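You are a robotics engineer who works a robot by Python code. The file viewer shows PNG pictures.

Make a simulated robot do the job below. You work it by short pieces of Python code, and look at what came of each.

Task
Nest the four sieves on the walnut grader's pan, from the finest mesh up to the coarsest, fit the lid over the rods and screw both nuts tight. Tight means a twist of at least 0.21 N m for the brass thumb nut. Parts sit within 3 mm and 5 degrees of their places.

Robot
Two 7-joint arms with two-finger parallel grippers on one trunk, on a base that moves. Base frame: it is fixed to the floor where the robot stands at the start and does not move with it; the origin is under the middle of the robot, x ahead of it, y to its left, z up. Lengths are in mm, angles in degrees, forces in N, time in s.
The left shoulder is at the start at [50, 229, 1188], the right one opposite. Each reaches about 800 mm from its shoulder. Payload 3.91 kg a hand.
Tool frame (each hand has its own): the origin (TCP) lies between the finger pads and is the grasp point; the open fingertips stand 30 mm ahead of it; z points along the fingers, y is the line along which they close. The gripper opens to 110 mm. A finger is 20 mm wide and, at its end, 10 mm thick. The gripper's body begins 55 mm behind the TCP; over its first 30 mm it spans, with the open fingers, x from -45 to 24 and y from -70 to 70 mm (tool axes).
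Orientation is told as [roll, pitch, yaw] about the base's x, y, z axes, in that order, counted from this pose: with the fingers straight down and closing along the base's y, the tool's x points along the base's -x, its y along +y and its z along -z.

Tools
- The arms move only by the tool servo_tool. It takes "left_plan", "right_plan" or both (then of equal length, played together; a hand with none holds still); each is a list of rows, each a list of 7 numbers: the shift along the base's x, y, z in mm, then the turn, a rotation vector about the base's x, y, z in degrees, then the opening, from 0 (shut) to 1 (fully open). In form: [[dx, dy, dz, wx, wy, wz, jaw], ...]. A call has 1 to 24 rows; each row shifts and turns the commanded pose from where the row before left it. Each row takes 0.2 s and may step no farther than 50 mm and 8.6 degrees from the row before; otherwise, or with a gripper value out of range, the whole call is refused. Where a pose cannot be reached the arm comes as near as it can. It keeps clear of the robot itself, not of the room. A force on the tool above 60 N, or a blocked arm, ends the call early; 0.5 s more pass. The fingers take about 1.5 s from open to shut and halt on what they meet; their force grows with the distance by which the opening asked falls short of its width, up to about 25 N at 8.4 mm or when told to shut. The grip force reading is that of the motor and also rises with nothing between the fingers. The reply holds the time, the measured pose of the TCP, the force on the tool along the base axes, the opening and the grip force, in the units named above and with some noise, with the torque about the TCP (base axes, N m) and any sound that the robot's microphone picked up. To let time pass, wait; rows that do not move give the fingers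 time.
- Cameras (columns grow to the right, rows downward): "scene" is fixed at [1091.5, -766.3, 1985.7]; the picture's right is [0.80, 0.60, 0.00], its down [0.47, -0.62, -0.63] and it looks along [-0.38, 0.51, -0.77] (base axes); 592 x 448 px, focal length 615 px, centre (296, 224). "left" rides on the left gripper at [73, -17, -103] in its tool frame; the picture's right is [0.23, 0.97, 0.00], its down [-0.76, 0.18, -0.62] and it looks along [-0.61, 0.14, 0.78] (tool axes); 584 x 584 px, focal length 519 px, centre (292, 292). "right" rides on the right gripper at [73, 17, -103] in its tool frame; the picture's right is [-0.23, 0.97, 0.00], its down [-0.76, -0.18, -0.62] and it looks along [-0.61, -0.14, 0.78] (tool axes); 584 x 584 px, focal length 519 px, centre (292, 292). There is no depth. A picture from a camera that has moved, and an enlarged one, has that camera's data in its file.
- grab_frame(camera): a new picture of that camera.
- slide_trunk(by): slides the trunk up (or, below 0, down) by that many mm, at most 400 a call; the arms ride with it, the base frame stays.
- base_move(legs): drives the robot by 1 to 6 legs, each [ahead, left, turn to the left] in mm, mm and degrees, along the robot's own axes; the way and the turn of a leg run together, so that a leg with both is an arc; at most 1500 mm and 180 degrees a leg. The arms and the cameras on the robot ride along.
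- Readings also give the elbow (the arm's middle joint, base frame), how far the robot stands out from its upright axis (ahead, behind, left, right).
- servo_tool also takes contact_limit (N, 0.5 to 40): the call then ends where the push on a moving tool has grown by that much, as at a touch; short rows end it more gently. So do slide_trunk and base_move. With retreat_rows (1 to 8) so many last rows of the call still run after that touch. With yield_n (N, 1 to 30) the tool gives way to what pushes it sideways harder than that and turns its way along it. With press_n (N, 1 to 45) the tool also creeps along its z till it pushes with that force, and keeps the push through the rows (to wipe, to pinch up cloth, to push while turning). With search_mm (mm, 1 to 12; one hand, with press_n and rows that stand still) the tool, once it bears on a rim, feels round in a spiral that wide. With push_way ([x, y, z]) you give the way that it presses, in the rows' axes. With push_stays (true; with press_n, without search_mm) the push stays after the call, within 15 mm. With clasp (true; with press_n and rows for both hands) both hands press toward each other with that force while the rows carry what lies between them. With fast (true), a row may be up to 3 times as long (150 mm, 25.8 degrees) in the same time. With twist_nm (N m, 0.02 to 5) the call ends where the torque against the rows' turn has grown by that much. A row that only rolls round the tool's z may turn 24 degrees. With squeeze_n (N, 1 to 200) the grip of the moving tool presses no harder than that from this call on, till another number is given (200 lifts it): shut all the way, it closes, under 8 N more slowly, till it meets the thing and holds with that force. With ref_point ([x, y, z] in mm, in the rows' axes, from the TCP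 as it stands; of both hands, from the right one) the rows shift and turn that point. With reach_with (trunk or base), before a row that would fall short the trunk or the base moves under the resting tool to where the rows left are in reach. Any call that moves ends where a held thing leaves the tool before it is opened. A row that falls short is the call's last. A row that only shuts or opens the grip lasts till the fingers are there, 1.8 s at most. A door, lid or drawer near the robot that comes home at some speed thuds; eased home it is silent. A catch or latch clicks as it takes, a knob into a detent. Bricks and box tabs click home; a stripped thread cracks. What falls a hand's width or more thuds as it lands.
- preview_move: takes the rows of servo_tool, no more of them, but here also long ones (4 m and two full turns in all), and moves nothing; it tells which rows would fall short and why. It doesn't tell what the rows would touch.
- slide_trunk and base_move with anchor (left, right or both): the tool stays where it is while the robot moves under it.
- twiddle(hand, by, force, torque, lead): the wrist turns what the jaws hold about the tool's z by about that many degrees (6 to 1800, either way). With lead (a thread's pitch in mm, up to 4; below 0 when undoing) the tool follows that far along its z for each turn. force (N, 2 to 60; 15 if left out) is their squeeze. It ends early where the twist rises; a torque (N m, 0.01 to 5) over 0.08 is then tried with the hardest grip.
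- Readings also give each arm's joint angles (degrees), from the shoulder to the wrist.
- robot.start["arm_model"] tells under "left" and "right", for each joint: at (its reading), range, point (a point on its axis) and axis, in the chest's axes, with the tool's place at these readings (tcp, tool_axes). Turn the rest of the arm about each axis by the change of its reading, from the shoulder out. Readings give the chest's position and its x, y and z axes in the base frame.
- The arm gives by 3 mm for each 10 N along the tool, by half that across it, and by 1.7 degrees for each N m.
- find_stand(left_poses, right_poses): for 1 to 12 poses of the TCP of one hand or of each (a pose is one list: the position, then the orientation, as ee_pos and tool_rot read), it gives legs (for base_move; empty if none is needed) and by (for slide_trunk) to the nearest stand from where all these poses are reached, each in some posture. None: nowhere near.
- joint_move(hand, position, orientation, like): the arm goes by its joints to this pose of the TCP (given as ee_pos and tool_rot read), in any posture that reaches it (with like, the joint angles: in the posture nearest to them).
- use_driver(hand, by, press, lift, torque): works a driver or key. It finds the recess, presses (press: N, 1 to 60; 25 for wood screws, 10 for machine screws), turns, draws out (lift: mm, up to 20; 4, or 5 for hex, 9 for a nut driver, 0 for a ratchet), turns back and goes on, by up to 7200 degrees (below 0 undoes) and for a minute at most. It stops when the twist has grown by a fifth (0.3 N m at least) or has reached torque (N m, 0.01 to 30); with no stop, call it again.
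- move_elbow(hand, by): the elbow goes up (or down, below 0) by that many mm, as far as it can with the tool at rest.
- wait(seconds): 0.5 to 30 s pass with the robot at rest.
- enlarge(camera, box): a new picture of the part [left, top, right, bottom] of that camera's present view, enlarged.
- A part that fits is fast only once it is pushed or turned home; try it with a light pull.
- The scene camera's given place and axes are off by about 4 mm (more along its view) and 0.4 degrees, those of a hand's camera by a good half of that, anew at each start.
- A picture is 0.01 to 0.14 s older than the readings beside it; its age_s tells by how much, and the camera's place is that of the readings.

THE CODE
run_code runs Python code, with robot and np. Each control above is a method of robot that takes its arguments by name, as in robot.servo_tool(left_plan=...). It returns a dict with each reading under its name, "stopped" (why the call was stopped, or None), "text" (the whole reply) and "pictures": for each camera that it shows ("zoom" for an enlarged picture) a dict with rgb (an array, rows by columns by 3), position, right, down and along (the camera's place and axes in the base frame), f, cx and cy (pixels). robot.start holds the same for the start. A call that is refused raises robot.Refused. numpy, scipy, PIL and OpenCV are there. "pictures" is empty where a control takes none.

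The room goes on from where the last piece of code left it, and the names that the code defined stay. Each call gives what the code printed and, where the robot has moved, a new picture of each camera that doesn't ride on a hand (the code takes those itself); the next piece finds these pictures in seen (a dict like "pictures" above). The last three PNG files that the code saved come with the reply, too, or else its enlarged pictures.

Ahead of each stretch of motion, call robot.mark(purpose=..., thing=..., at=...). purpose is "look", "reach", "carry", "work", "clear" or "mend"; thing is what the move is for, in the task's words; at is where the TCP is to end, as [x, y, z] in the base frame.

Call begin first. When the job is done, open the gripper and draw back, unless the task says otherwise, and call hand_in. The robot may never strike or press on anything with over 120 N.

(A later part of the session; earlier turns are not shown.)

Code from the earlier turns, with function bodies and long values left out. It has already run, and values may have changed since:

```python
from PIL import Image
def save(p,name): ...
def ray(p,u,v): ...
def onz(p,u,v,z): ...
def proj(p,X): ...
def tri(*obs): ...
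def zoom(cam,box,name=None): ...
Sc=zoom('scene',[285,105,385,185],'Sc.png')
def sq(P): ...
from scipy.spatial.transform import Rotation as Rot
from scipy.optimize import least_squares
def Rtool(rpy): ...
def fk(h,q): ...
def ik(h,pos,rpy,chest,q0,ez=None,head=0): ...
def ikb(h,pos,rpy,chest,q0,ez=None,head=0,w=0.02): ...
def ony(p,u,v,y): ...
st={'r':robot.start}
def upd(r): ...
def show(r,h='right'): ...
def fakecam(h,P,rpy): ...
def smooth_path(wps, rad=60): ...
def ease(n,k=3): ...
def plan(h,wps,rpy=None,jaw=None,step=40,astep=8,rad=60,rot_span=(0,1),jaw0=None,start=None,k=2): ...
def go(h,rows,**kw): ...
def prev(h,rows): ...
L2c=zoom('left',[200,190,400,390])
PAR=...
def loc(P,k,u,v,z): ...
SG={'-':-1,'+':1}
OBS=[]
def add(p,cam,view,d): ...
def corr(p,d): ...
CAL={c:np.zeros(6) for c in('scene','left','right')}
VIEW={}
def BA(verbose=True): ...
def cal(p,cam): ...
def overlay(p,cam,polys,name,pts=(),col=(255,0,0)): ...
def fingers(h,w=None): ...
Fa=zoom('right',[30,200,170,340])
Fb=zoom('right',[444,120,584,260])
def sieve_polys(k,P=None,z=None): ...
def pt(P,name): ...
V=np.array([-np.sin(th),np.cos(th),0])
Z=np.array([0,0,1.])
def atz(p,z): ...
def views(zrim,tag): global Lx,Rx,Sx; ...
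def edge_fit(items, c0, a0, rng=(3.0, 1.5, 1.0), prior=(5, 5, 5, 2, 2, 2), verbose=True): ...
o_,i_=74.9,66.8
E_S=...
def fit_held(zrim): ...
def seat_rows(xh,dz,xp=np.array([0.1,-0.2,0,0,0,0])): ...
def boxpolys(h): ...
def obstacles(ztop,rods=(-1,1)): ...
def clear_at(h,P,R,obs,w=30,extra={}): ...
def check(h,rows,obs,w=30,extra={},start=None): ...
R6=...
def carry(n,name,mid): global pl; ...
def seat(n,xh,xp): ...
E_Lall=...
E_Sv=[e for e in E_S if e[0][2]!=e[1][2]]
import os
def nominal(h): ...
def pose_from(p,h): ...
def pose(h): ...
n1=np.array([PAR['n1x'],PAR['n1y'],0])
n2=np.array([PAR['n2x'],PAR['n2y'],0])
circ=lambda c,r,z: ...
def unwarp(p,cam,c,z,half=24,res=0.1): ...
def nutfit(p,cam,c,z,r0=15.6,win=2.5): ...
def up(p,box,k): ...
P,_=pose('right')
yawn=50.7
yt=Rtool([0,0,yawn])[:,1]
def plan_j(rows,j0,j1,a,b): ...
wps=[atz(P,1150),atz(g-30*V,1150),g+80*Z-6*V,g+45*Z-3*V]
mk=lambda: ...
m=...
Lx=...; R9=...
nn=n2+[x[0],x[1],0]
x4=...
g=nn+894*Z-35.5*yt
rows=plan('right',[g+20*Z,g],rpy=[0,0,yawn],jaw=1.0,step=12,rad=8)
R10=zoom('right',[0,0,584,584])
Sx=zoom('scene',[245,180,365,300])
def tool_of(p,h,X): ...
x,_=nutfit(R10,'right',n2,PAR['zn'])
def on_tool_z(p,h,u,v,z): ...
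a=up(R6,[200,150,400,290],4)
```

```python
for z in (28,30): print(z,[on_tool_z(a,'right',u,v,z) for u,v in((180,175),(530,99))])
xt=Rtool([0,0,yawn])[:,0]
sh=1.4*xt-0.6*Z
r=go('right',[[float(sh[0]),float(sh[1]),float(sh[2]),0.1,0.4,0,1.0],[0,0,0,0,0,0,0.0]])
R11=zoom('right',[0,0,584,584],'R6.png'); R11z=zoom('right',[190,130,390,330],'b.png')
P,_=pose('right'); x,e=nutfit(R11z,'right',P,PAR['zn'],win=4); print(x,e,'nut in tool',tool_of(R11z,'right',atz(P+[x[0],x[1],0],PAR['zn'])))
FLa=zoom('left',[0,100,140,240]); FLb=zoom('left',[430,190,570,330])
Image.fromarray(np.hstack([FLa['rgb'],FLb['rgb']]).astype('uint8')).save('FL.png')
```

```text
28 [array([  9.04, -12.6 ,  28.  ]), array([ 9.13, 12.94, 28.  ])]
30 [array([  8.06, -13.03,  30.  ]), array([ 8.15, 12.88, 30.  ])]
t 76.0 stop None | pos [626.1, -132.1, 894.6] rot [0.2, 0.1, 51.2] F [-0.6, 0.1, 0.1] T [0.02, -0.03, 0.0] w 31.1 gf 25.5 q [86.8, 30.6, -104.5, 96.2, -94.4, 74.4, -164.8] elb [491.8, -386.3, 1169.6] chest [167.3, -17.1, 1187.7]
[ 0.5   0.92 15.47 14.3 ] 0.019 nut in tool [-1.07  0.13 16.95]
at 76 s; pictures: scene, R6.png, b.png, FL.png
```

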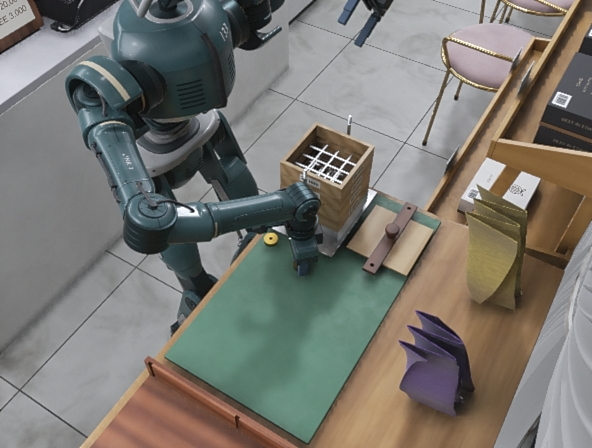

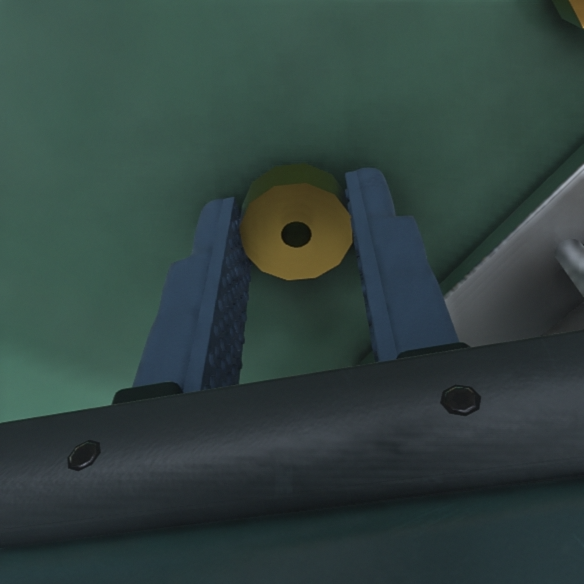

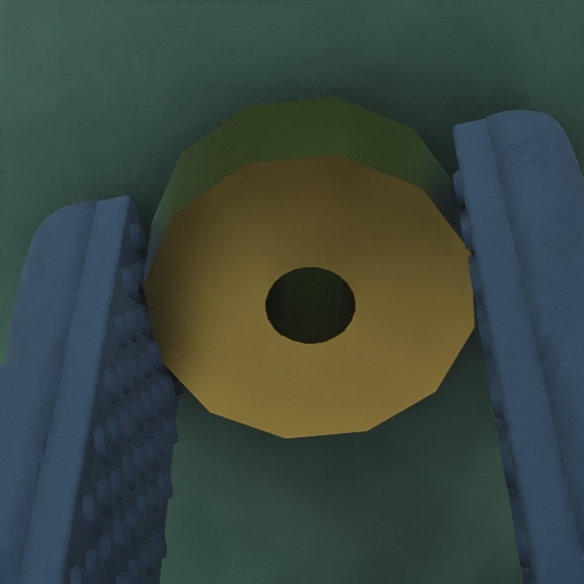

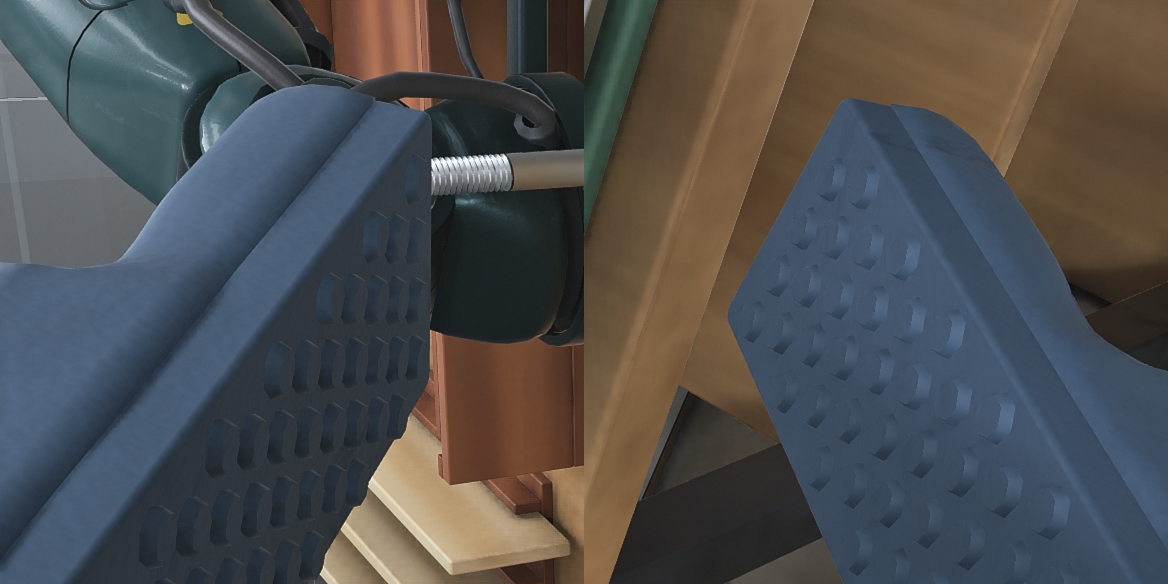

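```python
def toolpic(p,h):
    t,B=nominal(h); q={k:v for k,v in p.items() if k!='rgb'}; q['position']=t; q['right'],q['down'],q['along']=B.T; return q
_pt1=pt
def pt(P,name):
    t=name.split()
    if t[0]=='fing': return np.array([SG[t[1][0]]*P['fx'],SG[t[1][1]]*(float(t[2])/2+P['fy']),P['fz']])
    return _pt1(P,name)
PAR.update(fx=10,fy=1,fz=30)
add(toolpic(Fa,'right'),'right','S',{'fing +- 110':(329,97),'fing -- 110':(440,310)})
add(toolpic(Fb,'right'),'right','S',{'fing ++ 110':(184,91),'fing -+ 110':(184,360)})
add(toolpic(R11z,'right'),'right','S',{'fing +- 31.1':(128,195),'fing ++ 31.1':(453,124)})
add(toolpic(FLa,'left'),'left','S',{'fing +- 110':(431,110),'fing -- 110':(430,378)})
add(toolpic(FLb,'left'),'left','S',{'fing ++ 110':(845-584,96),'fing -+ 110':(727-584,312)})
import inspect,copy
PAR0=dict(PAR); CAL0=copy.deepcopy(CAL)
def BA(verbose=True):
    names=list(PAR); views=sorted({o[2] for o in OBS if o[2]!='S'}); cams=list(CAL); n=len(names)
    pos=np.array([o[0]['position'] for o in OBS]); B=np.array([[o[0]['right'],o[0]['down'],o[0]['along']] for o in OBS])
    ff=np.array([o[0]['f'] for o in OBS]); cc=np.array([[o[0]['cx'],o[0]['cy']] for o in OBS]); uv=np.array([o[4] for o in OBS])
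    ci=np.array([cams.index(o[1]) for o in OBS]); vi=np.array([views.index(o[2]) if o[2]!='S' else -1 for o in OBS])
    sig=np.array([[3,3,6,.3,.3,.3],[2,2,3,.2,.2,.2],[2,2,3,.2,.2,.2]]); cache={}
    def f(x):
        key=x[:n].tobytes()
        if key not in cache:
            P=dict(zip(names,x[:n])); cache[key]=np.array([pt(P,o[3]) for o in OBS])
        X=cache[key]
        dc=x[n:n+18].reshape(3,6); dv=np.vstack([x[n+18:].reshape(-1,6),np.zeros(6)]); d=dc[ci]+dv[vi]
        Y=np.einsum('nij,nj->ni',B,X-pos)-d[:,:3]; Y=Rot.from_rotvec(-d[:,3:],degrees=True).apply(Y)
        e=(cc+ff[:,None]*Y[:,:2]/Y[:,2:]-uv)
        return np.concatenate([e.ravel(),(dc/sig).ravel(),(dv[:-1]/[.7,.7,.7,.08,.08,.08]).ravel()])
    x0=np.concatenate([[PAR[k] for k in names]]+[CAL[c] for c in cams]+[VIEW.get(v,np.zeros(6)) for v in views])
    s=least_squares(f,x0,loss='soft_l1',f_scale=2,max_nfev=25,x_scale='jac')
    sd=np.sqrt(np.diag(np.linalg.pinv(s.jac.T@s.jac)))
    PAR.update(dict(zip(names,s.x[:n])))
    for i,c in enumerate(cams): CAL[c]=s.x[n+6*i:n+6*i+6]
    for i,v in enumerate(views): VIEW[v]=s.x[n+18+6*i:n+24+6*i]
    e=s.fun[:2*len(OBS)].reshape(-1,2)
    if verbose:
        print('rms',np.sqrt((e**2).mean()).round(2),[(o[2],o[3],ee.round(1).tolist()) for o,ee in zip(OBS,e) if np.abs(ee).max()>2.6])
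        print(', '.join(f'{k}={PAR[k]:.2f}±{sd[i]:.1f}' for i,k in enumerate(names))); print(CAL); print(VIEW)
BA()
pts=np.array([pt(PAR,'rod - zr'),pt(PAR,'rod + zr')]+[loc(PAR,'pan',a_*75,b_*75,1095) for a_,b_ in((-1,-1),(1,-1),(-1,1),(1,1))])
chest=np.array(st['r']['chest position']); qn=st['r']['right_joint angles']
for P_,rpy in [([520,-200,1170],[0,-30,70]),([540,-190,1170],[0,-35,55]),([520,-180,1180],[0,-30,50]),([500,-170,1170],[0,-35,45]),([560,-190,1170],[20,-30,50])]:
    print(P_,rpy,proj(fakecam('right',P_,rpy),pts).round(0).tolist(),*ikb('right',P_,rpy,chest,qn))
```

```text
rms 1.08 [('S', '12 i ++', [3.4, 0.1]), ('L2', '12 o +-', [-0.5, 6.3]), ('L2', '12 b --', [4.6, -0.5]), ('R9', 'base +-', [0.4, 4.0]), ('S', 'fing -+ 110', [0.1, -8.1])]
pan_x=572.25±0.5, pan_y=35.27±0.5, pan_a=5.81±0.1, pan_z=910.27±0.9, W=149.76±0.3, Wi=133.60±0.3, zs=902.96±1.0, hs=35.64±0.3, bu=82.15±0.2, bv=114.45±0.2, zb=869.14±1.0, rd=96.02±0.2, zr=1088.73±1.0, lid_x=745.34±0.7, lid_y=52.97±0.6, lid_a=5.73±0.1, zlp=872.50±1.0, zlb=883.09±1.0, zlk=907.64±1.0, n1x=529.23±0.4, n1y=-116.89±0.5, n2x=598.76±0.5, n2y=-109.58±0.5, zn=878.21±1.0, 7_x=628.62±0.5, 7_y=-373.52±0.6, 7_a=5.58±0.1, 12_x=768.90±0.7, 12_y=-200.19±0.6, 12_a=5.83±0.1, 19_x=785.76±0.7, 19_y=-368.19±0.7, 19_a=5.91±0.1, 29_x=589.75±0.5, 29_y=-218.31±0.5, 29_a=5.67±0.1, s7_x=600.11±0.5, s7_y=-379.37±0.7, s7_a=6.00±0.1, fx=9.76±0.0, fy=0.84±0.1, fz=28.79±1.2
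{'scene': array([ 2.  ,  1.16, -5.7 , -0.23, -0.  , -0.04]), 'left': array([-2.73,  1.75, -0.89, -0.13,  0.12, -0.25]), 'right': array([-1.33, -0.66, -5.23,  0.02,  0.05,  0.05])}
{'L0': array([ 0.47,  0.37,  0.77,  0.03,  0.05, -0.01]), 'L2': array([ 0.43,  0.12,  0.4 , -0.03,  0.05,  0.01]), 'R0': array([ 0.23, -0.08,  0.02,  0.  ,  0.06, -0.01]), 'R1': array([-0.67,  0.37,  0.62, -0.03, -0.05, -0.02]), 'R2': array([-0.12,  0.8 , -0.03, -0.03, -0.01,  0.01]), 'R9': array([ 0.17,  0.43, -0.53, -0.04,  0.02, -0.  ])}
[520, -200, 1170] [0, -30, 70] [[312.0, 246.0], [440.0, 314.0], [452.0, 217.0], [241.0, 303.0], [526.0, 287.0], [354.0, 340.0]] [  61.   41.  -17.  128.  -79.  115. -172.] [ 434. -447. 1091.] 9.3
[540, -190, 1170] [0, -35, 55] [[395.0, 184.0], [564.0, 239.0], [561.0, 127.0], [330.0, 253.0], [673.0, 197.0], [464.0, 277.0]] [ 108.   69.  -78.  130.  -72.   72. -170.] [ 339. -529. 1230.] 0.0
[520, -180, 1180] [0, -30, 50] [[376.0, 198.0], [573.0, 254.0], [526.0, 134.0], [327.0, 271.0], [675.0, 204.0], [474.0, 296.0]] [ 112.   65.  -78.  131.  -72.   79. -158.] [ 355. -518. 1248.] 0.0
[500, -170, 1170] [0, -35, 45] [[357.0, 196.0], [576.0, 229.0], [500.0, 133.0], [320.0, 261.0], [678.0, 180.0], [477.0, 272.0]] [ 112.   67.  -77.  140.  -77.   74. -147.] [ 343. -525. 1243.] 0.0
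[560, -190, 1170] [20, -30, 50] [[354.0, 187.0], [497.0, 224.0], [497.0, 97.0], [297.0, 279.0], [583.0, 159.0], [417.0, 283.0]] [  71.   53.  -38.  114.  -69.   96. -172.] [ 407. -487. 1139.] 0.0
at 76 s; pictures: none, as the robot has not moved
```

```python
th=np.radians(PAR['pan_a']); U=np.array([np.cos(th),np.sin(th),0]); V=np.array([-np.sin(th),np.cos(th),0])
for P_,rpy in [([540,-200,1170],[25,-25,30]),([520,-200,1170],[25,-25,35]),([500,-190,1160],[25,-30,30]),([490,-170,1160],[20,-30,35]),([480,-180,1150],[30,-30,25]),([470,-170,1160],[25,-30,30]),([500,-180,1170],[30,-25,25])]:
    print(P_,rpy,proj(fakecam('right',P_,rpy),pts).round(0).tolist(),*ikb('right',P_,rpy,chest,qn))
```

```text
[540, -200, 1170] [25, -25, 30] [[394.0, 179.0], [581.0, 160.0], [516.0, 55.0], [368.0, 272.0], [662.0, 70.0], [505.0, 241.0]] [ 106.   69.  -80.  121.  -59.   76. -160.] [ 341. -528. 1226.] 0.0
[520, -200, 1170] [25, -25, 35] [[357.0, 223.0], [530.0, 210.0], [469.0, 119.0], [330.0, 307.0], [601.0, 134.0], [460.0, 280.0]] [ 106.   70.  -79.  123.  -55.   77. -164.] [ 334. -532. 1224.] 0.0
[500, -190, 1160] [25, -30, 30] [[344.0, 224.0], [531.0, 188.0], [455.0, 124.0], [323.0, 298.0], [604.0, 115.0], [459.0, 258.0]] [ 106.   76.  -80.  133.  -60.   69. -157.] [ 308. -542. 1218.] 0.0
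[490, -170, 1160] [20, -30, 35] [[311.0, 246.0], [512.0, 224.0], [425.0, 156.0], [290.0, 317.0], [586.0, 158.0], [436.0, 287.0]] [ 108.   71.  -78.  135.  -63.   70. -153.] [ 329. -533. 1227.] 0.0
[480, -180, 1150] [30, -30, 25] [[321.0, 253.0], [509.0, 189.0], [419.0, 153.0], [310.0, 319.0], [573.0, 118.0], [444.0, 262.0]] [ 106.   79.  -81.  138.  -60.   64. -153.] [ 292. -547. 1212.] 0.0
[470, -170, 1160] [25, -30, 30] [[293.0, 261.0], [490.0, 216.0], [391.0, 171.0], [281.0, 327.0], [552.0, 151.0], [423.0, 282.0]] [ 108.   75.  -78.  139.  -60.   67. -150.] [ 309. -541. 1222.] 0.0
[500, -180, 1170] [30, -25, 25] [[327.0, 224.0], [520.0, 172.0], [421.0, 108.0], [320.0, 303.0], [581.0, 88.0], [458.0, 252.0]] [ 107.   72.  -79.  130.  -57.   71. -151.] [ 324. -536. 1224.] 0.0
at 76 s; pictures: none, as the robot has not moved
```

```python
Pw=np.array([505,-175,1185.]); rw=[29,-32,29]
print(proj(fakecam('right',Pw,rw),pts).round(0).tolist())
P,_=pose('right')
rows=plan('right',[P+50*Z-4*V,P+170*Z-75*V-30*U,Pw],rpy=rw,jaw=0.0,step=34,rad=[30,80],rot_span=(0.25,1))
m=check('right',rows,obstacles(1054),w=32); prev('right',rows)
if m>=12:
    robot.mark(purpose='carry',thing='brass thumb nut',at=Pw.tolist())
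    r=go('right',rows)
    R12=zoom('right',[0,0,584,584]); overlay(R12,'right',sieve_polys('pan',z=PAR['pan_z']+144),'R6.png',pts=pts[:2])
```

```text
[[287.0, 179.0], [478.0, 146.0], [390.0, 68.0], [273.0, 260.0], [543.0, 66.0], [412.0, 220.0]]
clear [(14, 'body'), (15, 'body'), (20, 'body'), (33, 'body'), (53, 'body'), (73, 'body'), (92, 'fing'), (94, 'fing'), (95, 'fing'), (103, 'fing'), (118, 'fing'), (129, 'fing')]
12 every row is in reach
t 79.0 stop None | pos [507.3, -174.0, 1184.7] rot [28.8, -31.8, 28.9] F [0.5, 0.1, -0.4] T [-0.04, -0.03, -0.01] w 31.1 gf 25.0 q [107.1, 72.3, -77.4, 129.4, -57.0, 67.7, -156.2] elb [324.5, -537.1, 1225.7] chest [167.5, -17.1, 1187.1]
at 79 s; pictures: scene, R6.png
```

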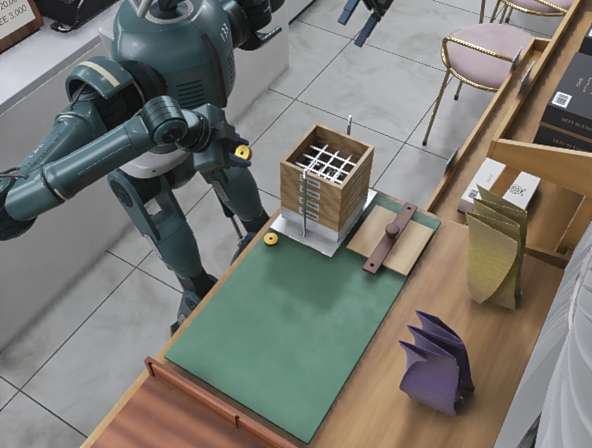

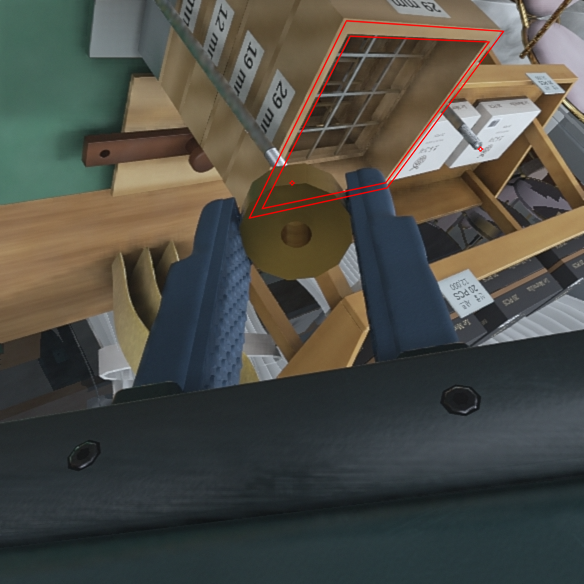

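```python
yawl=38.0
g=loc(PAR,'lid',0,0,916.5)
rows=plan('left',[[690,190,1175],atz(g+8*U,1090),atz(g,1000)],rpy=[0,0,yawl],jaw=0.48,step=40,rad=[90,50],rot_span=(0,0.75))
m=check('left',rows,obstacles(1054),w=60); prev('left',rows)
print(clear_at('left',g,Rtool([0,0,yawl]),obstacles(1054),w=53))
def forearm_clear(h,elb,P,rpy,obs,r0=48,r1=36):
    w=np.array(P)+Rtool(rpy)@[0,0,-190]; e=np.array(elb,float); X,rad=obs; d=w-e; t=np.clip((X-e)@d/(d@d),0,1)
    return round((np.linalg.norm(X-(e+t[:,None]*d),axis=1)-rad-(r0+(r1-r0)*t)).min())
if m>=15:
    robot.mark(purpose='reach',thing='lid',at=g.tolist())
    r=go('left',rows)
    print('forearm now',forearm_clear('left',r['left_elbow'],*pose('left'),obstacles(1054)))
    q,e,_=ikb('left',g,[0,0,yawl],np.array(r['chest position']),r['left_joint angles']); print(q,e,forearm_clear('left',e,g,[0,0,yawl],obstacles(1054)))
    def lid_polys(k='lid',dz=0):
        return [[loc(PAR,k,a_*75,b_*75,PAR['zlp']+dz) for a_,b_ in((-1,-1),(-1,1),(1,1),(1,-1))],[loc(PAR,k,a_*13,b_*112,PAR['zlb']+dz) for a_,b_ in((-1,-1),(-1,1),(1,1),(1,-1))],circ(loc(PAR,k,0,0,0),16,906+dz)]+[circ(loc(PAR,k,0,s*96,0),5,PAR['zlb']+dz) for s in(-1,1)]
    L7=zoom('left',[0,0,584,584]); overlay(L7,'left',lid_polys(),'L6.png')
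```

```text
clear [(185, 'fing'), (160, 'fing'), (134, 'fing'), (116, 'fing'), (105, 'fing'), (104, 'fing'), (109, 'fing'), (99, 'fing'), (87, 'fing'), (72, 'fing'), (66, 'fing'), (65, 'fing'), (68, 'body'), (50, 'body'), (43, 'cam')]
15 every row is in reach
{'body': np.float64(45.7087922282035), 'box': np.float64(108.64906050696135), 'cam': np.float64(20.517474672687197), 'camarm': np.float64(38.26160234531757), 'fing': np.float64(66.51787982975198), 'ring': np.float64(62.9935274150657), 'wrist': np.float64(59.41833098927958)}
t 82.5 stop None | pos [746.1, 53.7, 997.3] rot [0.1, 0.1, 37.7] F [0.2, -0.7, 0.3] T [-0.04, -0.02, 0.0] w 52.6 gf 0.1 q [93.4, 11.9, -96.7, 58.3, -83.9, 86.8, -96.2] elb [520.9, 257.4, 1204.7] chest [168.1, -18.0, 1187.0]
forearm now 83
[  86.   11. -100.   57.  -88.   79.  -96.] [ 525.  250. 1162.] 37
at 82 s; pictures: scene, L6.png
```

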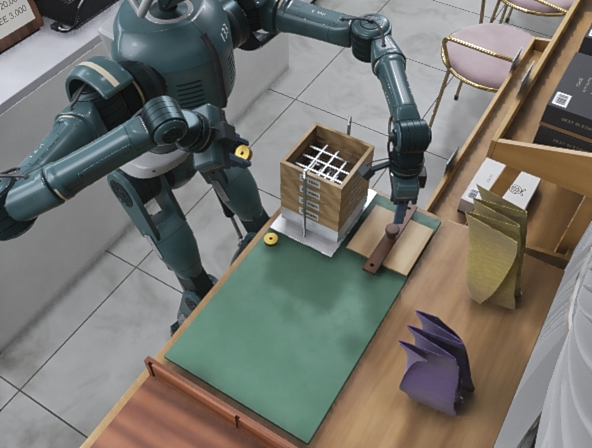

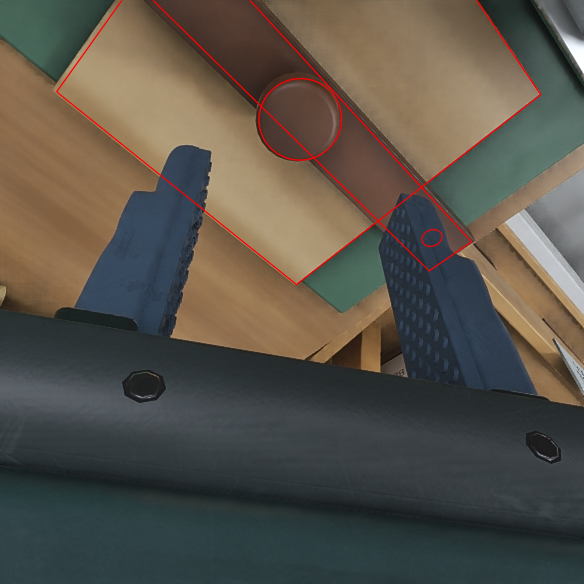

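```python
E_plate=[((-75,-75,0),(-75,-16,0)),((-75,-16,0),(-75,75,0)),((75,-75,0),(75,75,0)),((-75,75,0),(-16,75,0)),((16,75,0),(75,75,0)),((-75,-75,0),(-16,-75,0)),((16,-75,0),(75,-75,0))]
x=edge_fit([(L7,'left',E_plate[1:5])],loc(PAR,'lid',0,0,PAR['zlp']),PAR['lid_a'],prior=(5,5,2,.1,.1,1))
g=loc(PAR,'lid',x[0],x[1],916.5+x[2]*0.5)
r=go('left',plan('left',[g],rpy=[0,0,yawl],jaw=0.48,step=18)); print(g,pose('left'))
L8=zoom('left',[0,0,584,584]); overlay(L8,'left',lid_polys()+fingers('left'),'L6.png')
Sx=zoom('scene',[325,170,455,285]); overlay(Sx,'scene',lid_polys()+fingers('left'),'Sx.png')
```

```text
fit du,dv,dz,ru,rv,rz [-0.08 -1.34  1.86  0.01 -0.01  0.03] n [31] med res 0.03
t 84.2 stop None | pos [745.6, 53.5, 916.2] rot [0.1, 0.1, 38.2] F [-0.5, 0.7, 0.4] T [-0.01, -0.01, 0.01] w 52.6 gf 0.0 q [85.8, 10.9, -99.4, 56.1, -87.7, 79.4, -96.3] elb [523.6, 252.9, 1160.3] chest [168.2, -18.0, 1187.0]
[745.4   51.63 917.43] (array([744.1 ,  51.81, 916.56]), array([-0.06,  0.18, 38.22]))
at 84 s; pictures: scene, L6.png, Sx.png
```

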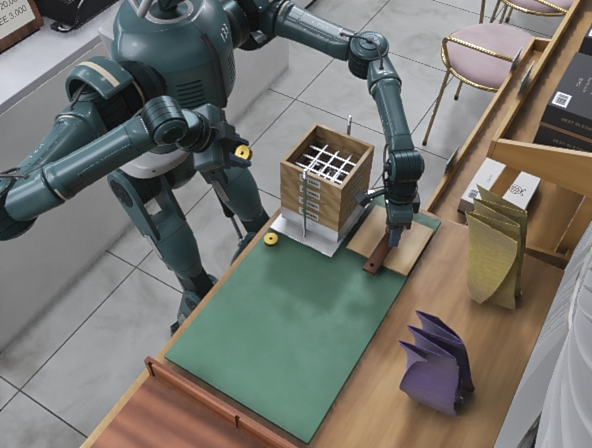

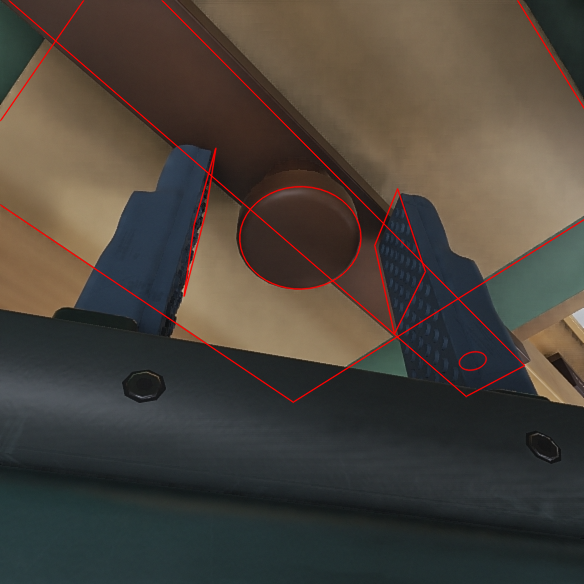

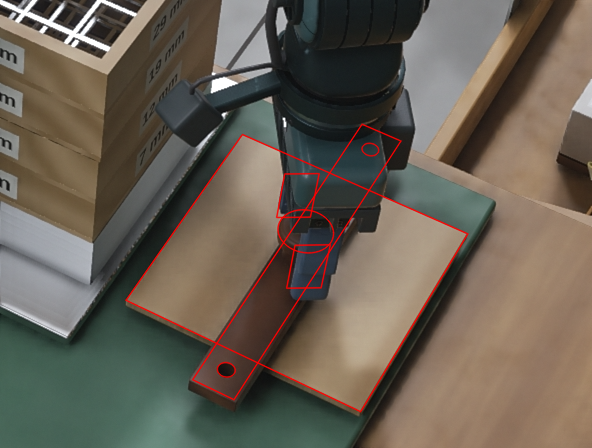

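```python
r=go('left',[[0,0,0,0,0,0,0.0]])
assert 27<r['left_grip_width']<35
L9=zoom('left',[0,0,584,584])
P,rp=pose('left'); pl=loc(PAR,'pan',0,0,1104.6)
robot.mark(purpose='carry',thing='lid',at=pl.tolist())
rows=plan('left',[atz(P+6*U,1168),atz(pl,1168),atz(pl,1138.5)],rpy=[0,0,yawl+0.2],jaw=0.0,step=32,rad=[50,25])
prev('left',rows)
r=go('left',rows); print(pose('left'))
def lidviews(zp):
    global Sx,Rx,Lx
    dz=zp-PAR['zlp']
    Sx=zoom('scene',[270,105,385,195]); overlay(Sx,'scene',lid_polys('pan',dz),'Sx.png',pts=pts[:2])
    Rx=zoom('right',[270,0,570,300]); overlay(Rx,'right',lid_polys('pan',dz)+sieve_polys('pan',z=PAR['pan_z']+144.4)[:1],'Rx.png',pts=pts[:2])
    Lx=zoom('left',[0,0,584,584]); overlay(Lx,'left',lid_polys('pan',dz),'Lx.png')
lidviews(pose('left')[0][2]-44)
```

```text
t 85.1 stop None | pos [745.6, 53.6, 916.0] rot [0.0, 0.1, 38.2] F [-0.9, 0.0, 0.0] T [0.01, 0.01, 0.02] w 30.7 gf 25.0 q [85.8, 10.9, -99.4, 56.1, -87.7, 79.3, -96.3] elb [523.6, 252.9, 1160.3] chest [168.1, -18.0, 1187.0]
16 every row is in reach
t 88.8 stop None | pos [573.4, 38.0, 1139.9] rot [0.0, -0.5, 38.2] F [0.8, 0.7, -1.2] T [-0.03, -0.02, -0.01] w 30.7 gf 25.4 q [110.5, 24.9, -88.2, 100.9, -70.0, 96.6, -64.3] elb [489.6, 320.8, 1289.3] chest [166.7, -18.0, 1188.3]
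(array([ 571.98,   37.84, 1141.71]), array([-0.15, -0.35, 38.29]))
at 89 s; pictures: scene, Sx.png, Rx.png, Lx.png
```

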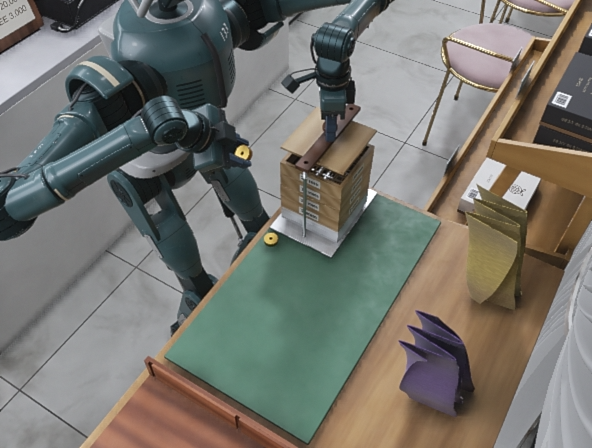

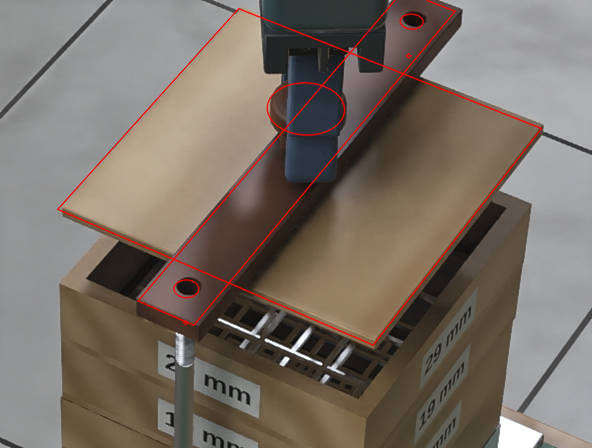

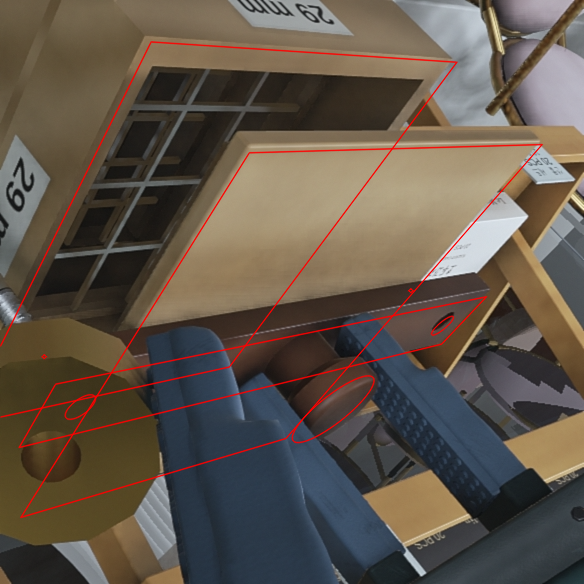

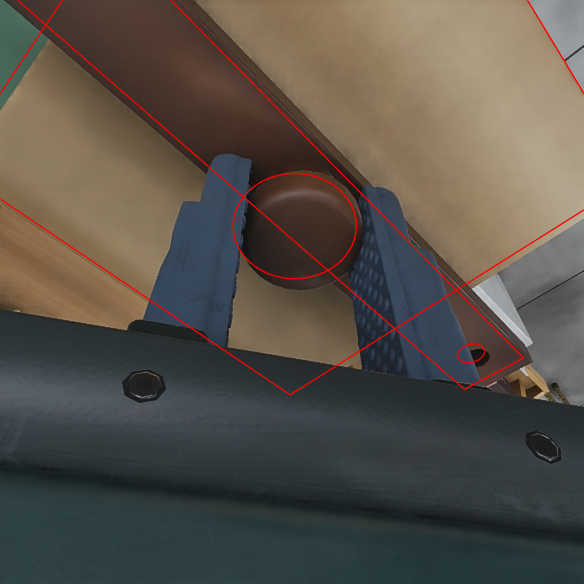

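```python
E_R=[((-o_,-o_,0),(-o_,o_,0)),((-o_,-o_,0),(15,-o_,0)),((-o_,o_,0),(o_,o_,0)),((-i_,-i_,0),(-i_,i_,0)),((-i_,-i_,0),(15,-i_,0)),((o_,45,0),(o_,o_,0))]
xr=edge_fit([(R12,'right',E_R)],loc(PAR,'pan',0,0,PAR['pan_z']+144),PAR['pan_a']-0.2,prior=(3,3,3,.02,.02,.02))
xs4=edge_fit([(Sx,'scene',[((-o_,-o_,0),(-15,-o_,0)),((20,-o_,0),(o_,-o_,0)),((o_,-o_,0),(o_,o_,0))]+E_Sv)],loc(PAR,'pan',0,0,PAR['pan_z']+144.4),PAR['pan_a']-0.2,prior=(3,3,.1,.02,.02,.5))
dR=(x4[0]-xr[0])*U+(x4[1]-xr[1])*V+(x4[2]-xr[2])*Z; print('dR',dR)
def shifted(p,d): q=dict(p); q['position']=p['position']+d; return q
print('rodL',proj(cal(shifted(R12,dR),'right'),pts[1]))
E_lS=[((-75,-75,0),(-75,75,0)),((25,75,0),(75,75,0)),((-75,-75,-6),(-20,-75,-6)),((25,-75,-6),(75,-75,-6)),((75,-75,-6),(75,75,-6)),((-75,75,0),(-62,75,0))]
E_lR=[((-75,-75,-6),(-75,75,-6)),((-75,75,0),(-25,75,0)),((-75,-75,-6),(-20,-75,-6)),((-75,-75,0),(-75,75,0))]
def fit_lid(zp): return edge_fit([(Sx,'scene',E_lS),(shifted(Rx,dR),'right',E_lR)],loc(PAR,'pan',0,0,zp),PAR['pan_a'])
zp=1097.0; xl=fit_lid(zp)
hR=onz(cal(Sx,'scene'),187.5,288,zp+xl[2]+10.3); hL=tri((cal(Sx,'scene'),413,20),(cal(shifted(Rx,dR),'right'),443,324))
pc=loc(PAR,'pan',0,0,0); print('holeR',(hR-pc)@U,(hR-pc)@V,'holeL',(hL[0]-pc)@U,(hL[0]-pc)@V,hL)
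for nm,uv in(('R',(129.5,362.5)),('L',(380.5,63))):
    X=onz(cal(Sc,'scene'),*uv,PAR['zr']); print('rod',nm,(X-pc)@U,(X-pc)@V)
overlay(up(shifted(R12,dR),[440,100,510,170],8),'right',[circ(pts[1],3,PAR['zr']),circ(pts[1],4,PAR['zr']-1)],'a.png')
```

```text
fit du,dv,dz,ru,rv,rz [-0.52 -1.87 -0.9  -0.    0.    0.01] n [64] med res 0.09
fit du,dv,dz,ru,rv,rz [ 0.51 -0.76  0.01 -0.    0.   -0.01] n [32] med res 0.05
dR [0.8  1.08 1.31]
rodL [479.51 147.09]
fit du,dv,dz,ru,rv,rz [ 0.29  2.33  1.08 -0.23 -0.53 -0.07] n [50, 43] med res 0.16
holeR 0.2830086400989944 -95.51478595632139 holeL 0.22338242619484333 96.60085414110539 (array([ 562.7,  131.4, 1109.1]), array([0.3, 0.3]))
rod R -0.20432189874011386 -95.93618410686555
rod L 0.06265342273036092 95.80791870519046
at 89 s; pictures: a.png
```

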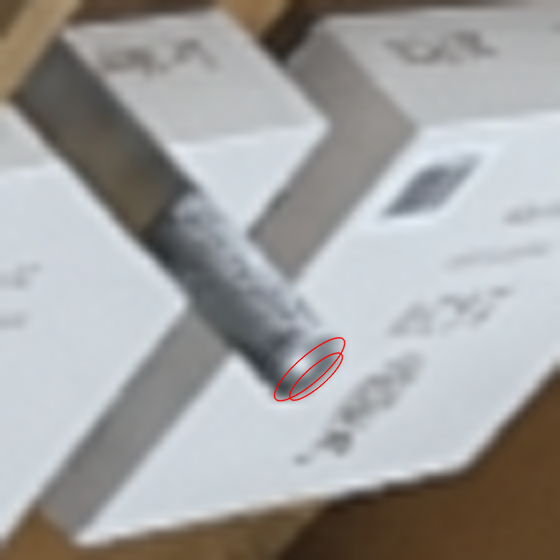

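```python
def lid_edges(t,b=0.3):
    w=75-b
    eS=[((-w,-75,-b),(-w,75,-b)),((25,w,-b),(75,w,-b)),((-75,-w,-t+b),(-20,-w,-t+b)),((25,-w,-t+b),(75,-w,-t+b)),((w,-75,-t+b),(w,75,-t+b))]
    eR=[((-w,-75,-t+b),(-w,75,-t+b)),((-75,w,-b),(-25,w,-b)),((-75,-w,-t+b),(-20,-w,-t+b))]
    return eS,eR
Rfull=zoom('right',[200,0,570,370])
for t_ in (4,5,6):
    eS,eR=lid_edges(t_); print(t_,end=' '); edge_fit([(Sx,'scene',eS),(shifted(Rx,dR),'right',eR)],loc(PAR,'pan',0,1,1098),PAR['pan_a'],rng=(2,1.2,0.8))
q=up(L2c,[420,190,560,520],3)
overlay(q,'left',[[loc(PAR,'lid',-75,75,PAR['zlp']-d),loc(PAR,'lid',-20,75,PAR['zlp']-d)] for d in(0,5)]+[[loc(PAR,'lid',a_*13,112,z) for a_,z in((-1,PAR['zlp']),(1,PAR['zlp']),(1,PAR['zlb']),(-1,PAR['zlb']))]],'a.png')
b=zoom('right',[335,10,435,110]); overlay(shifted(b,dR),'right',[[loc(PAR,'pan',a_*75,b_*75+1,z) for a_,b_ in((-1,-1),(-1,1),(1,1),(1,-1))] for z in(1098,1093)]+[[loc(PAR,'pan',a_*75+.4,b_*75-.85,PAR['pan_z']+144.4) for a_,b_ in((-1,-1),(-1,1),(1,1),(1,-1))]],'b.png')
```

```text
4 fit du,dv,dz,ru,rv,rz [-0.62 -0.54  0.59  0.35 -1.57 -0.14] n [47, 27] med res 0.11
5 fit du,dv,dz,ru,rv,rz [ 0.01  1.9  -1.1   0.58  0.01  0.11] n [48, 25] med res 0.11
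6 fit du,dv,dz,ru,rv,rz [ 0.16  1.55 -0.25  0.18 -0.17  0.03] n [48, 20] med res 0.05
at 89 s; pictures: a.png, b.png
```

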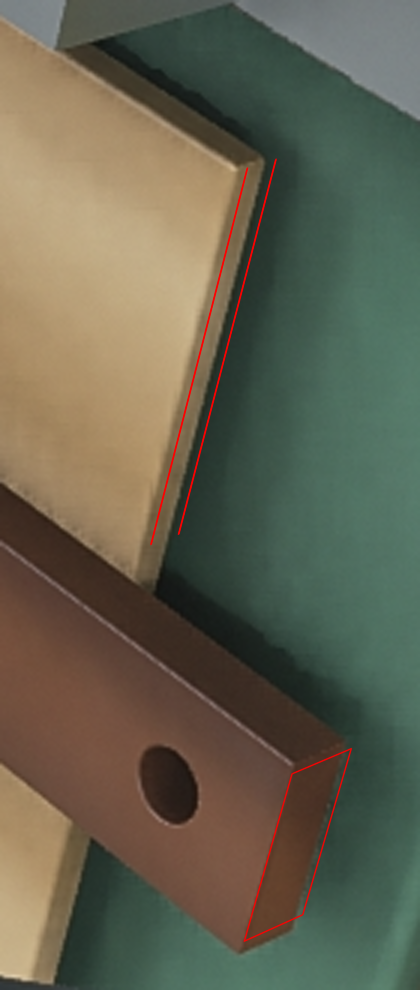

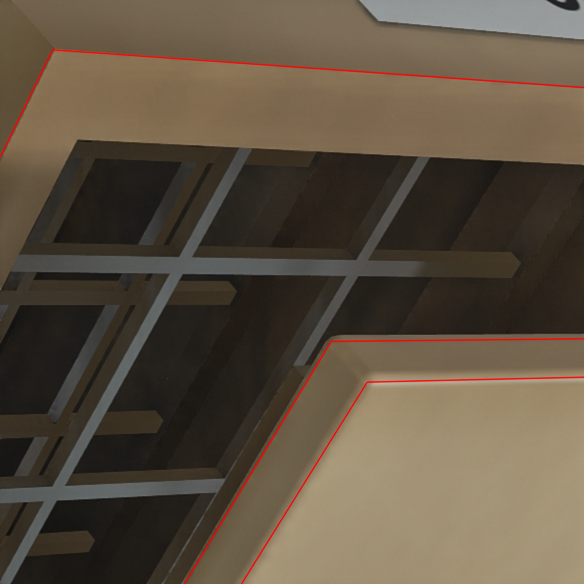

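```python
sh=-0.15*U-1.2*V
rows=[[float(sh[0]),float(sh[1]),-3,0,0.15,0,0.0],[0,0,-3,0,0,0,0.0],[0,0,-2,0,0,0,0.0],[0,0,-2,0,0,0,0.0],[0,0,-2,0,0,0,0.0],[0,0,-4,0,0,0,0.0]]+[[0,0,-4.5,0,0,0,0.0]]*3+[[0,0,-2.3,0,0,0,0.0]]*4
r=go('left',rows,contact_limit=3); print(pose('left'))
zp=pose('left')[0][2]-43.3; lidviews(zp)
eS,eR=lid_edges(6)
def fit_lid(zp): return edge_fit([(Sx,'scene',eS),(shifted(Rx,dR),'right',eR)],loc(PAR,'pan',0,0,zp),PAR['pan_a'],rng=(2.5,1.2,0.8))
xl=fit_lid(zp); print(zp+xl[2])
```

```text
t 91.6 stop stopped in row 11 (left hand): the force on the tool changed by as much as was asked; the commanded pose now lies on the row's line, as far along as the tool got | pos [573.9, 34.9, 1109.7] rot [-0.1, -0.2, 38.2] F [-0.2, 0.7, 0.3] T [0.02, 0.01, 0.03] w 30.7 gf 25.0 q [107.4, 25.1, -90.0, 102.8, -73.3, 93.7, -63.5] elb [493.9, 322.6, 1273.9] chest [166.6, -18.1, 1188.2]
(array([ 574.22,   35.46, 1109.15]), array([-0.05, -0.37, 38.26]))
fit du,dv,dz,ru,rv,rz [1.15 0.36 0.57 0.05 0.08 0.02] n [47, 27] med res 0.07
1066.4189077771018
at 92 s; pictures: scene, Sx.png, Rx.png, Lx.png
```

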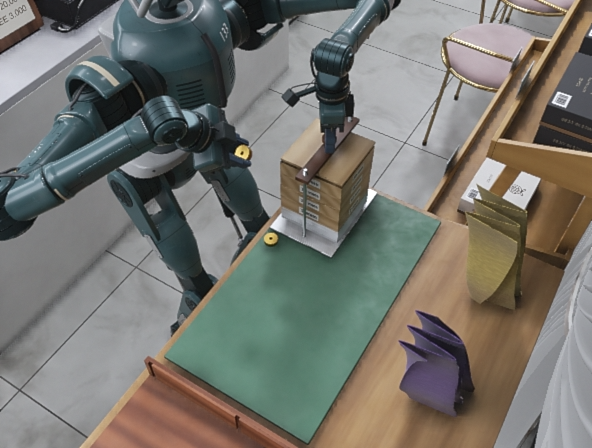

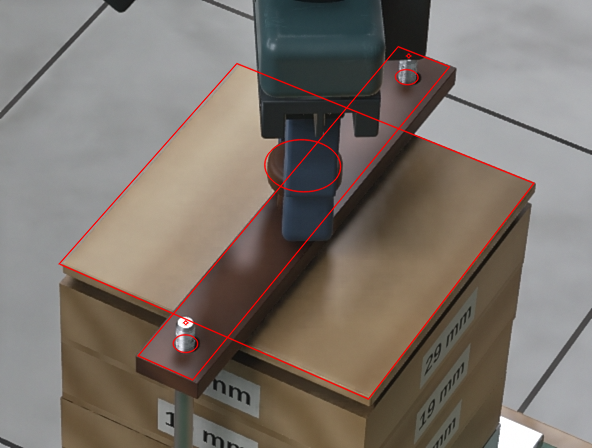

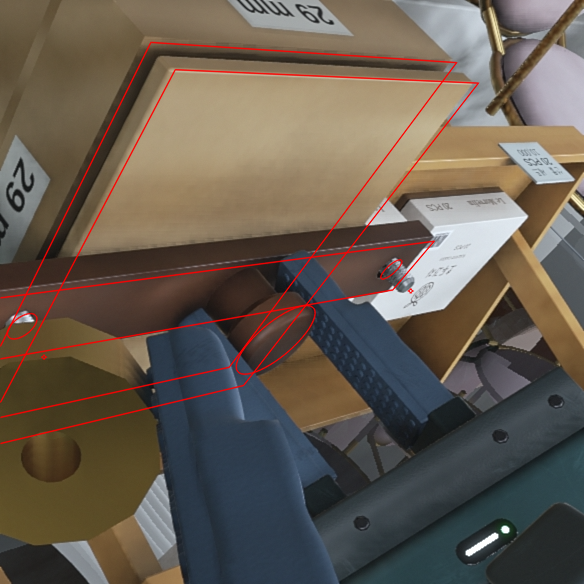

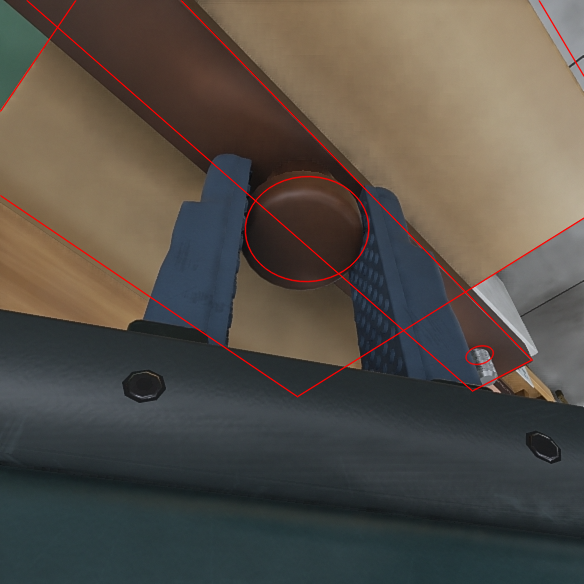

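```python
sh=-0.7*U-0.9*V
rows=[[float(sh[0]),float(sh[1]),0.4,0,0,-0.1,0.0],[0,0,-1,0,0,0,0.0],[0,0,-2.5,0,0,0,0.0],[0,0,-2,0,0,0,0.0],[0,0,-1.7,0,0,0,0.0]]
r=go('left',rows,contact_limit=5); print(pose('left'))
zp=1060.7; lidviews(zp); xl=fit_lid(zp); print(zp+xl[2]); os.remove('Lx.png')
```

```text
t 92.8 stop None | pos [572.7, 34.9, 1103.9] rot [0.0, -0.2, 38.2] F [-1.0, -0.1, 0.5] T [-0.03, -0.01, -0.03] w 30.7 gf 24.8 q [106.8, 25.0, -90.4, 103.2, -73.9, 93.2, -63.2] elb [493.9, 324.1, 1272.3] chest [166.7, -18.1, 1188.3]
(array([ 573.15,   34.07, 1103.37]), array([-0.08, -0.31, 38.28]))
fit du,dv,dz,ru,rv,rz [-0.05 -2.09  2.92 -0.26 -2.35  0.08] n [39, 26] med res 0.06
1063.6171396930022
at 93 s; pictures: scene, Sx.png, Rx.png
```

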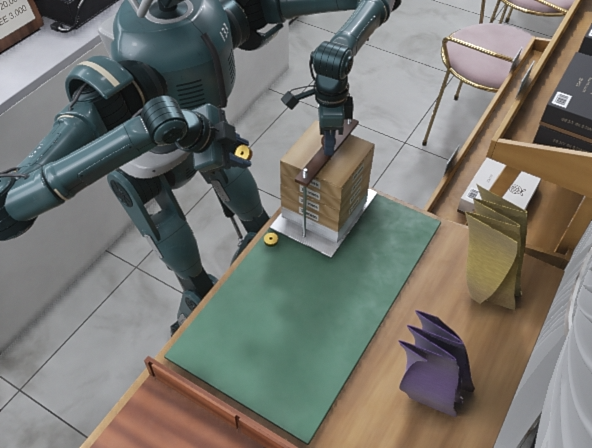

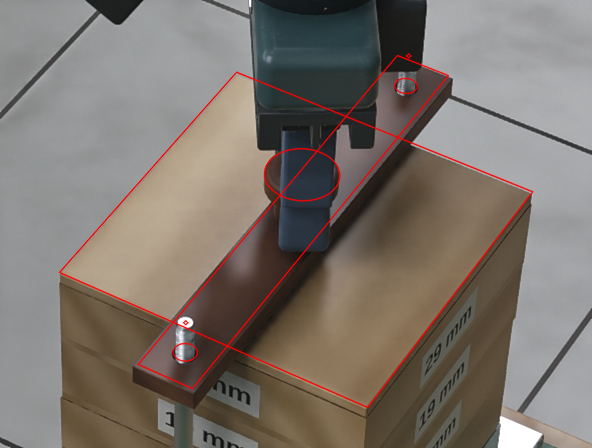

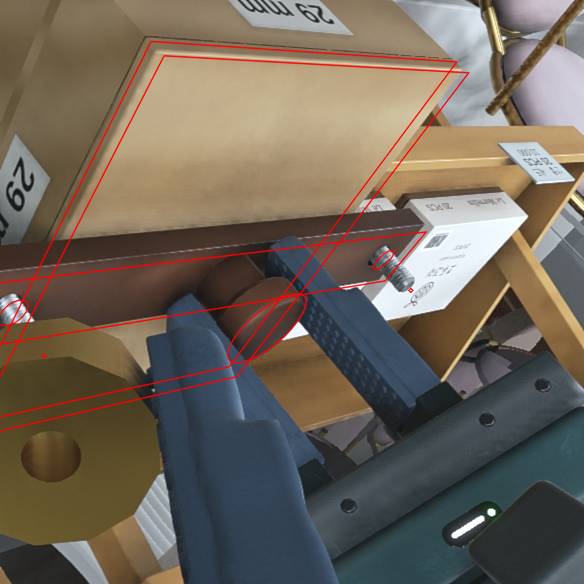

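```python
chest=np.array(st['r']['chest position']); Pw=np.array([460,315,1140.]); rw=[-72,0,-2]
print(proj(fakecam('left',Pw,rw),pts[:2]).round(0).tolist(),*ikb('left',Pw,rw,chest,[98.7,100.2,-76.6,114.2,-30.8,93.1,-156.3]))
P,_=pose('left')
mk=lambda: plan_j(plan('left',[P+75*Z,[500,190,1185],Pw],rpy=rw,jaw=0.5,step=36,astep=8.3,rad=[40,70],rot_span=(0.12,1)),0.5,1.0,0.3,0.8)
lidob=obstacles(1061)
m=check('left',mk(),lidob,w=100); prev('left',mk())
if m>=12:
    robot.mark(purpose='clear',thing='lid',at=Pw.tolist())
    r=go('left',[[0,0,0,0,0,0,0.5]]+mk())
    La2=zoom('left',[130,20,410,300]); overlay(La2,'left',[circ(p_,3,PAR['zr']) for p_ in pts[:2]],'Lx.png')
    Sx=zoom('scene',[270,105,385,195],'Sx.png'); Sa2=Sx
    Rx=zoom('right',[190,130,390,330],'Rx.png')
```

```text
[[191.0, 138.0], [243.0, 228.0]] [ 110.  103. -104.  111.  -21.   86. -172.] [ 168.  517. 1166.] 0.0
clear [(20, 'fing'), (36, 'fing'), (49, 'fing'), (54, 'fing'), (54, 'fing'), (57, 'fing'), (66, 'fing'), (79, 'fing'), (96, 'fing'), (114, 'fing'), (136, 'fing'), (158, 'fing'), (175, 'fing')]
13 every row is in reach
t 96.6 stop None | pos [460.2, 317.1, 1140.1] rot [-72.1, 0.1, -1.9] F [0.4, -0.4, 0.2] T [0.01, 0.02, -0.01] w 110.0 gf 0.0 q [108.9, 103.6, -103.3, 110.7, -20.8, 86.8, -172.2] elb [168.2, 512.7, 1165.8] chest [166.7, -18.1, 1188.3]
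at 97 s; pictures: scene, Lx.png, Sx.png, Rx.png
```

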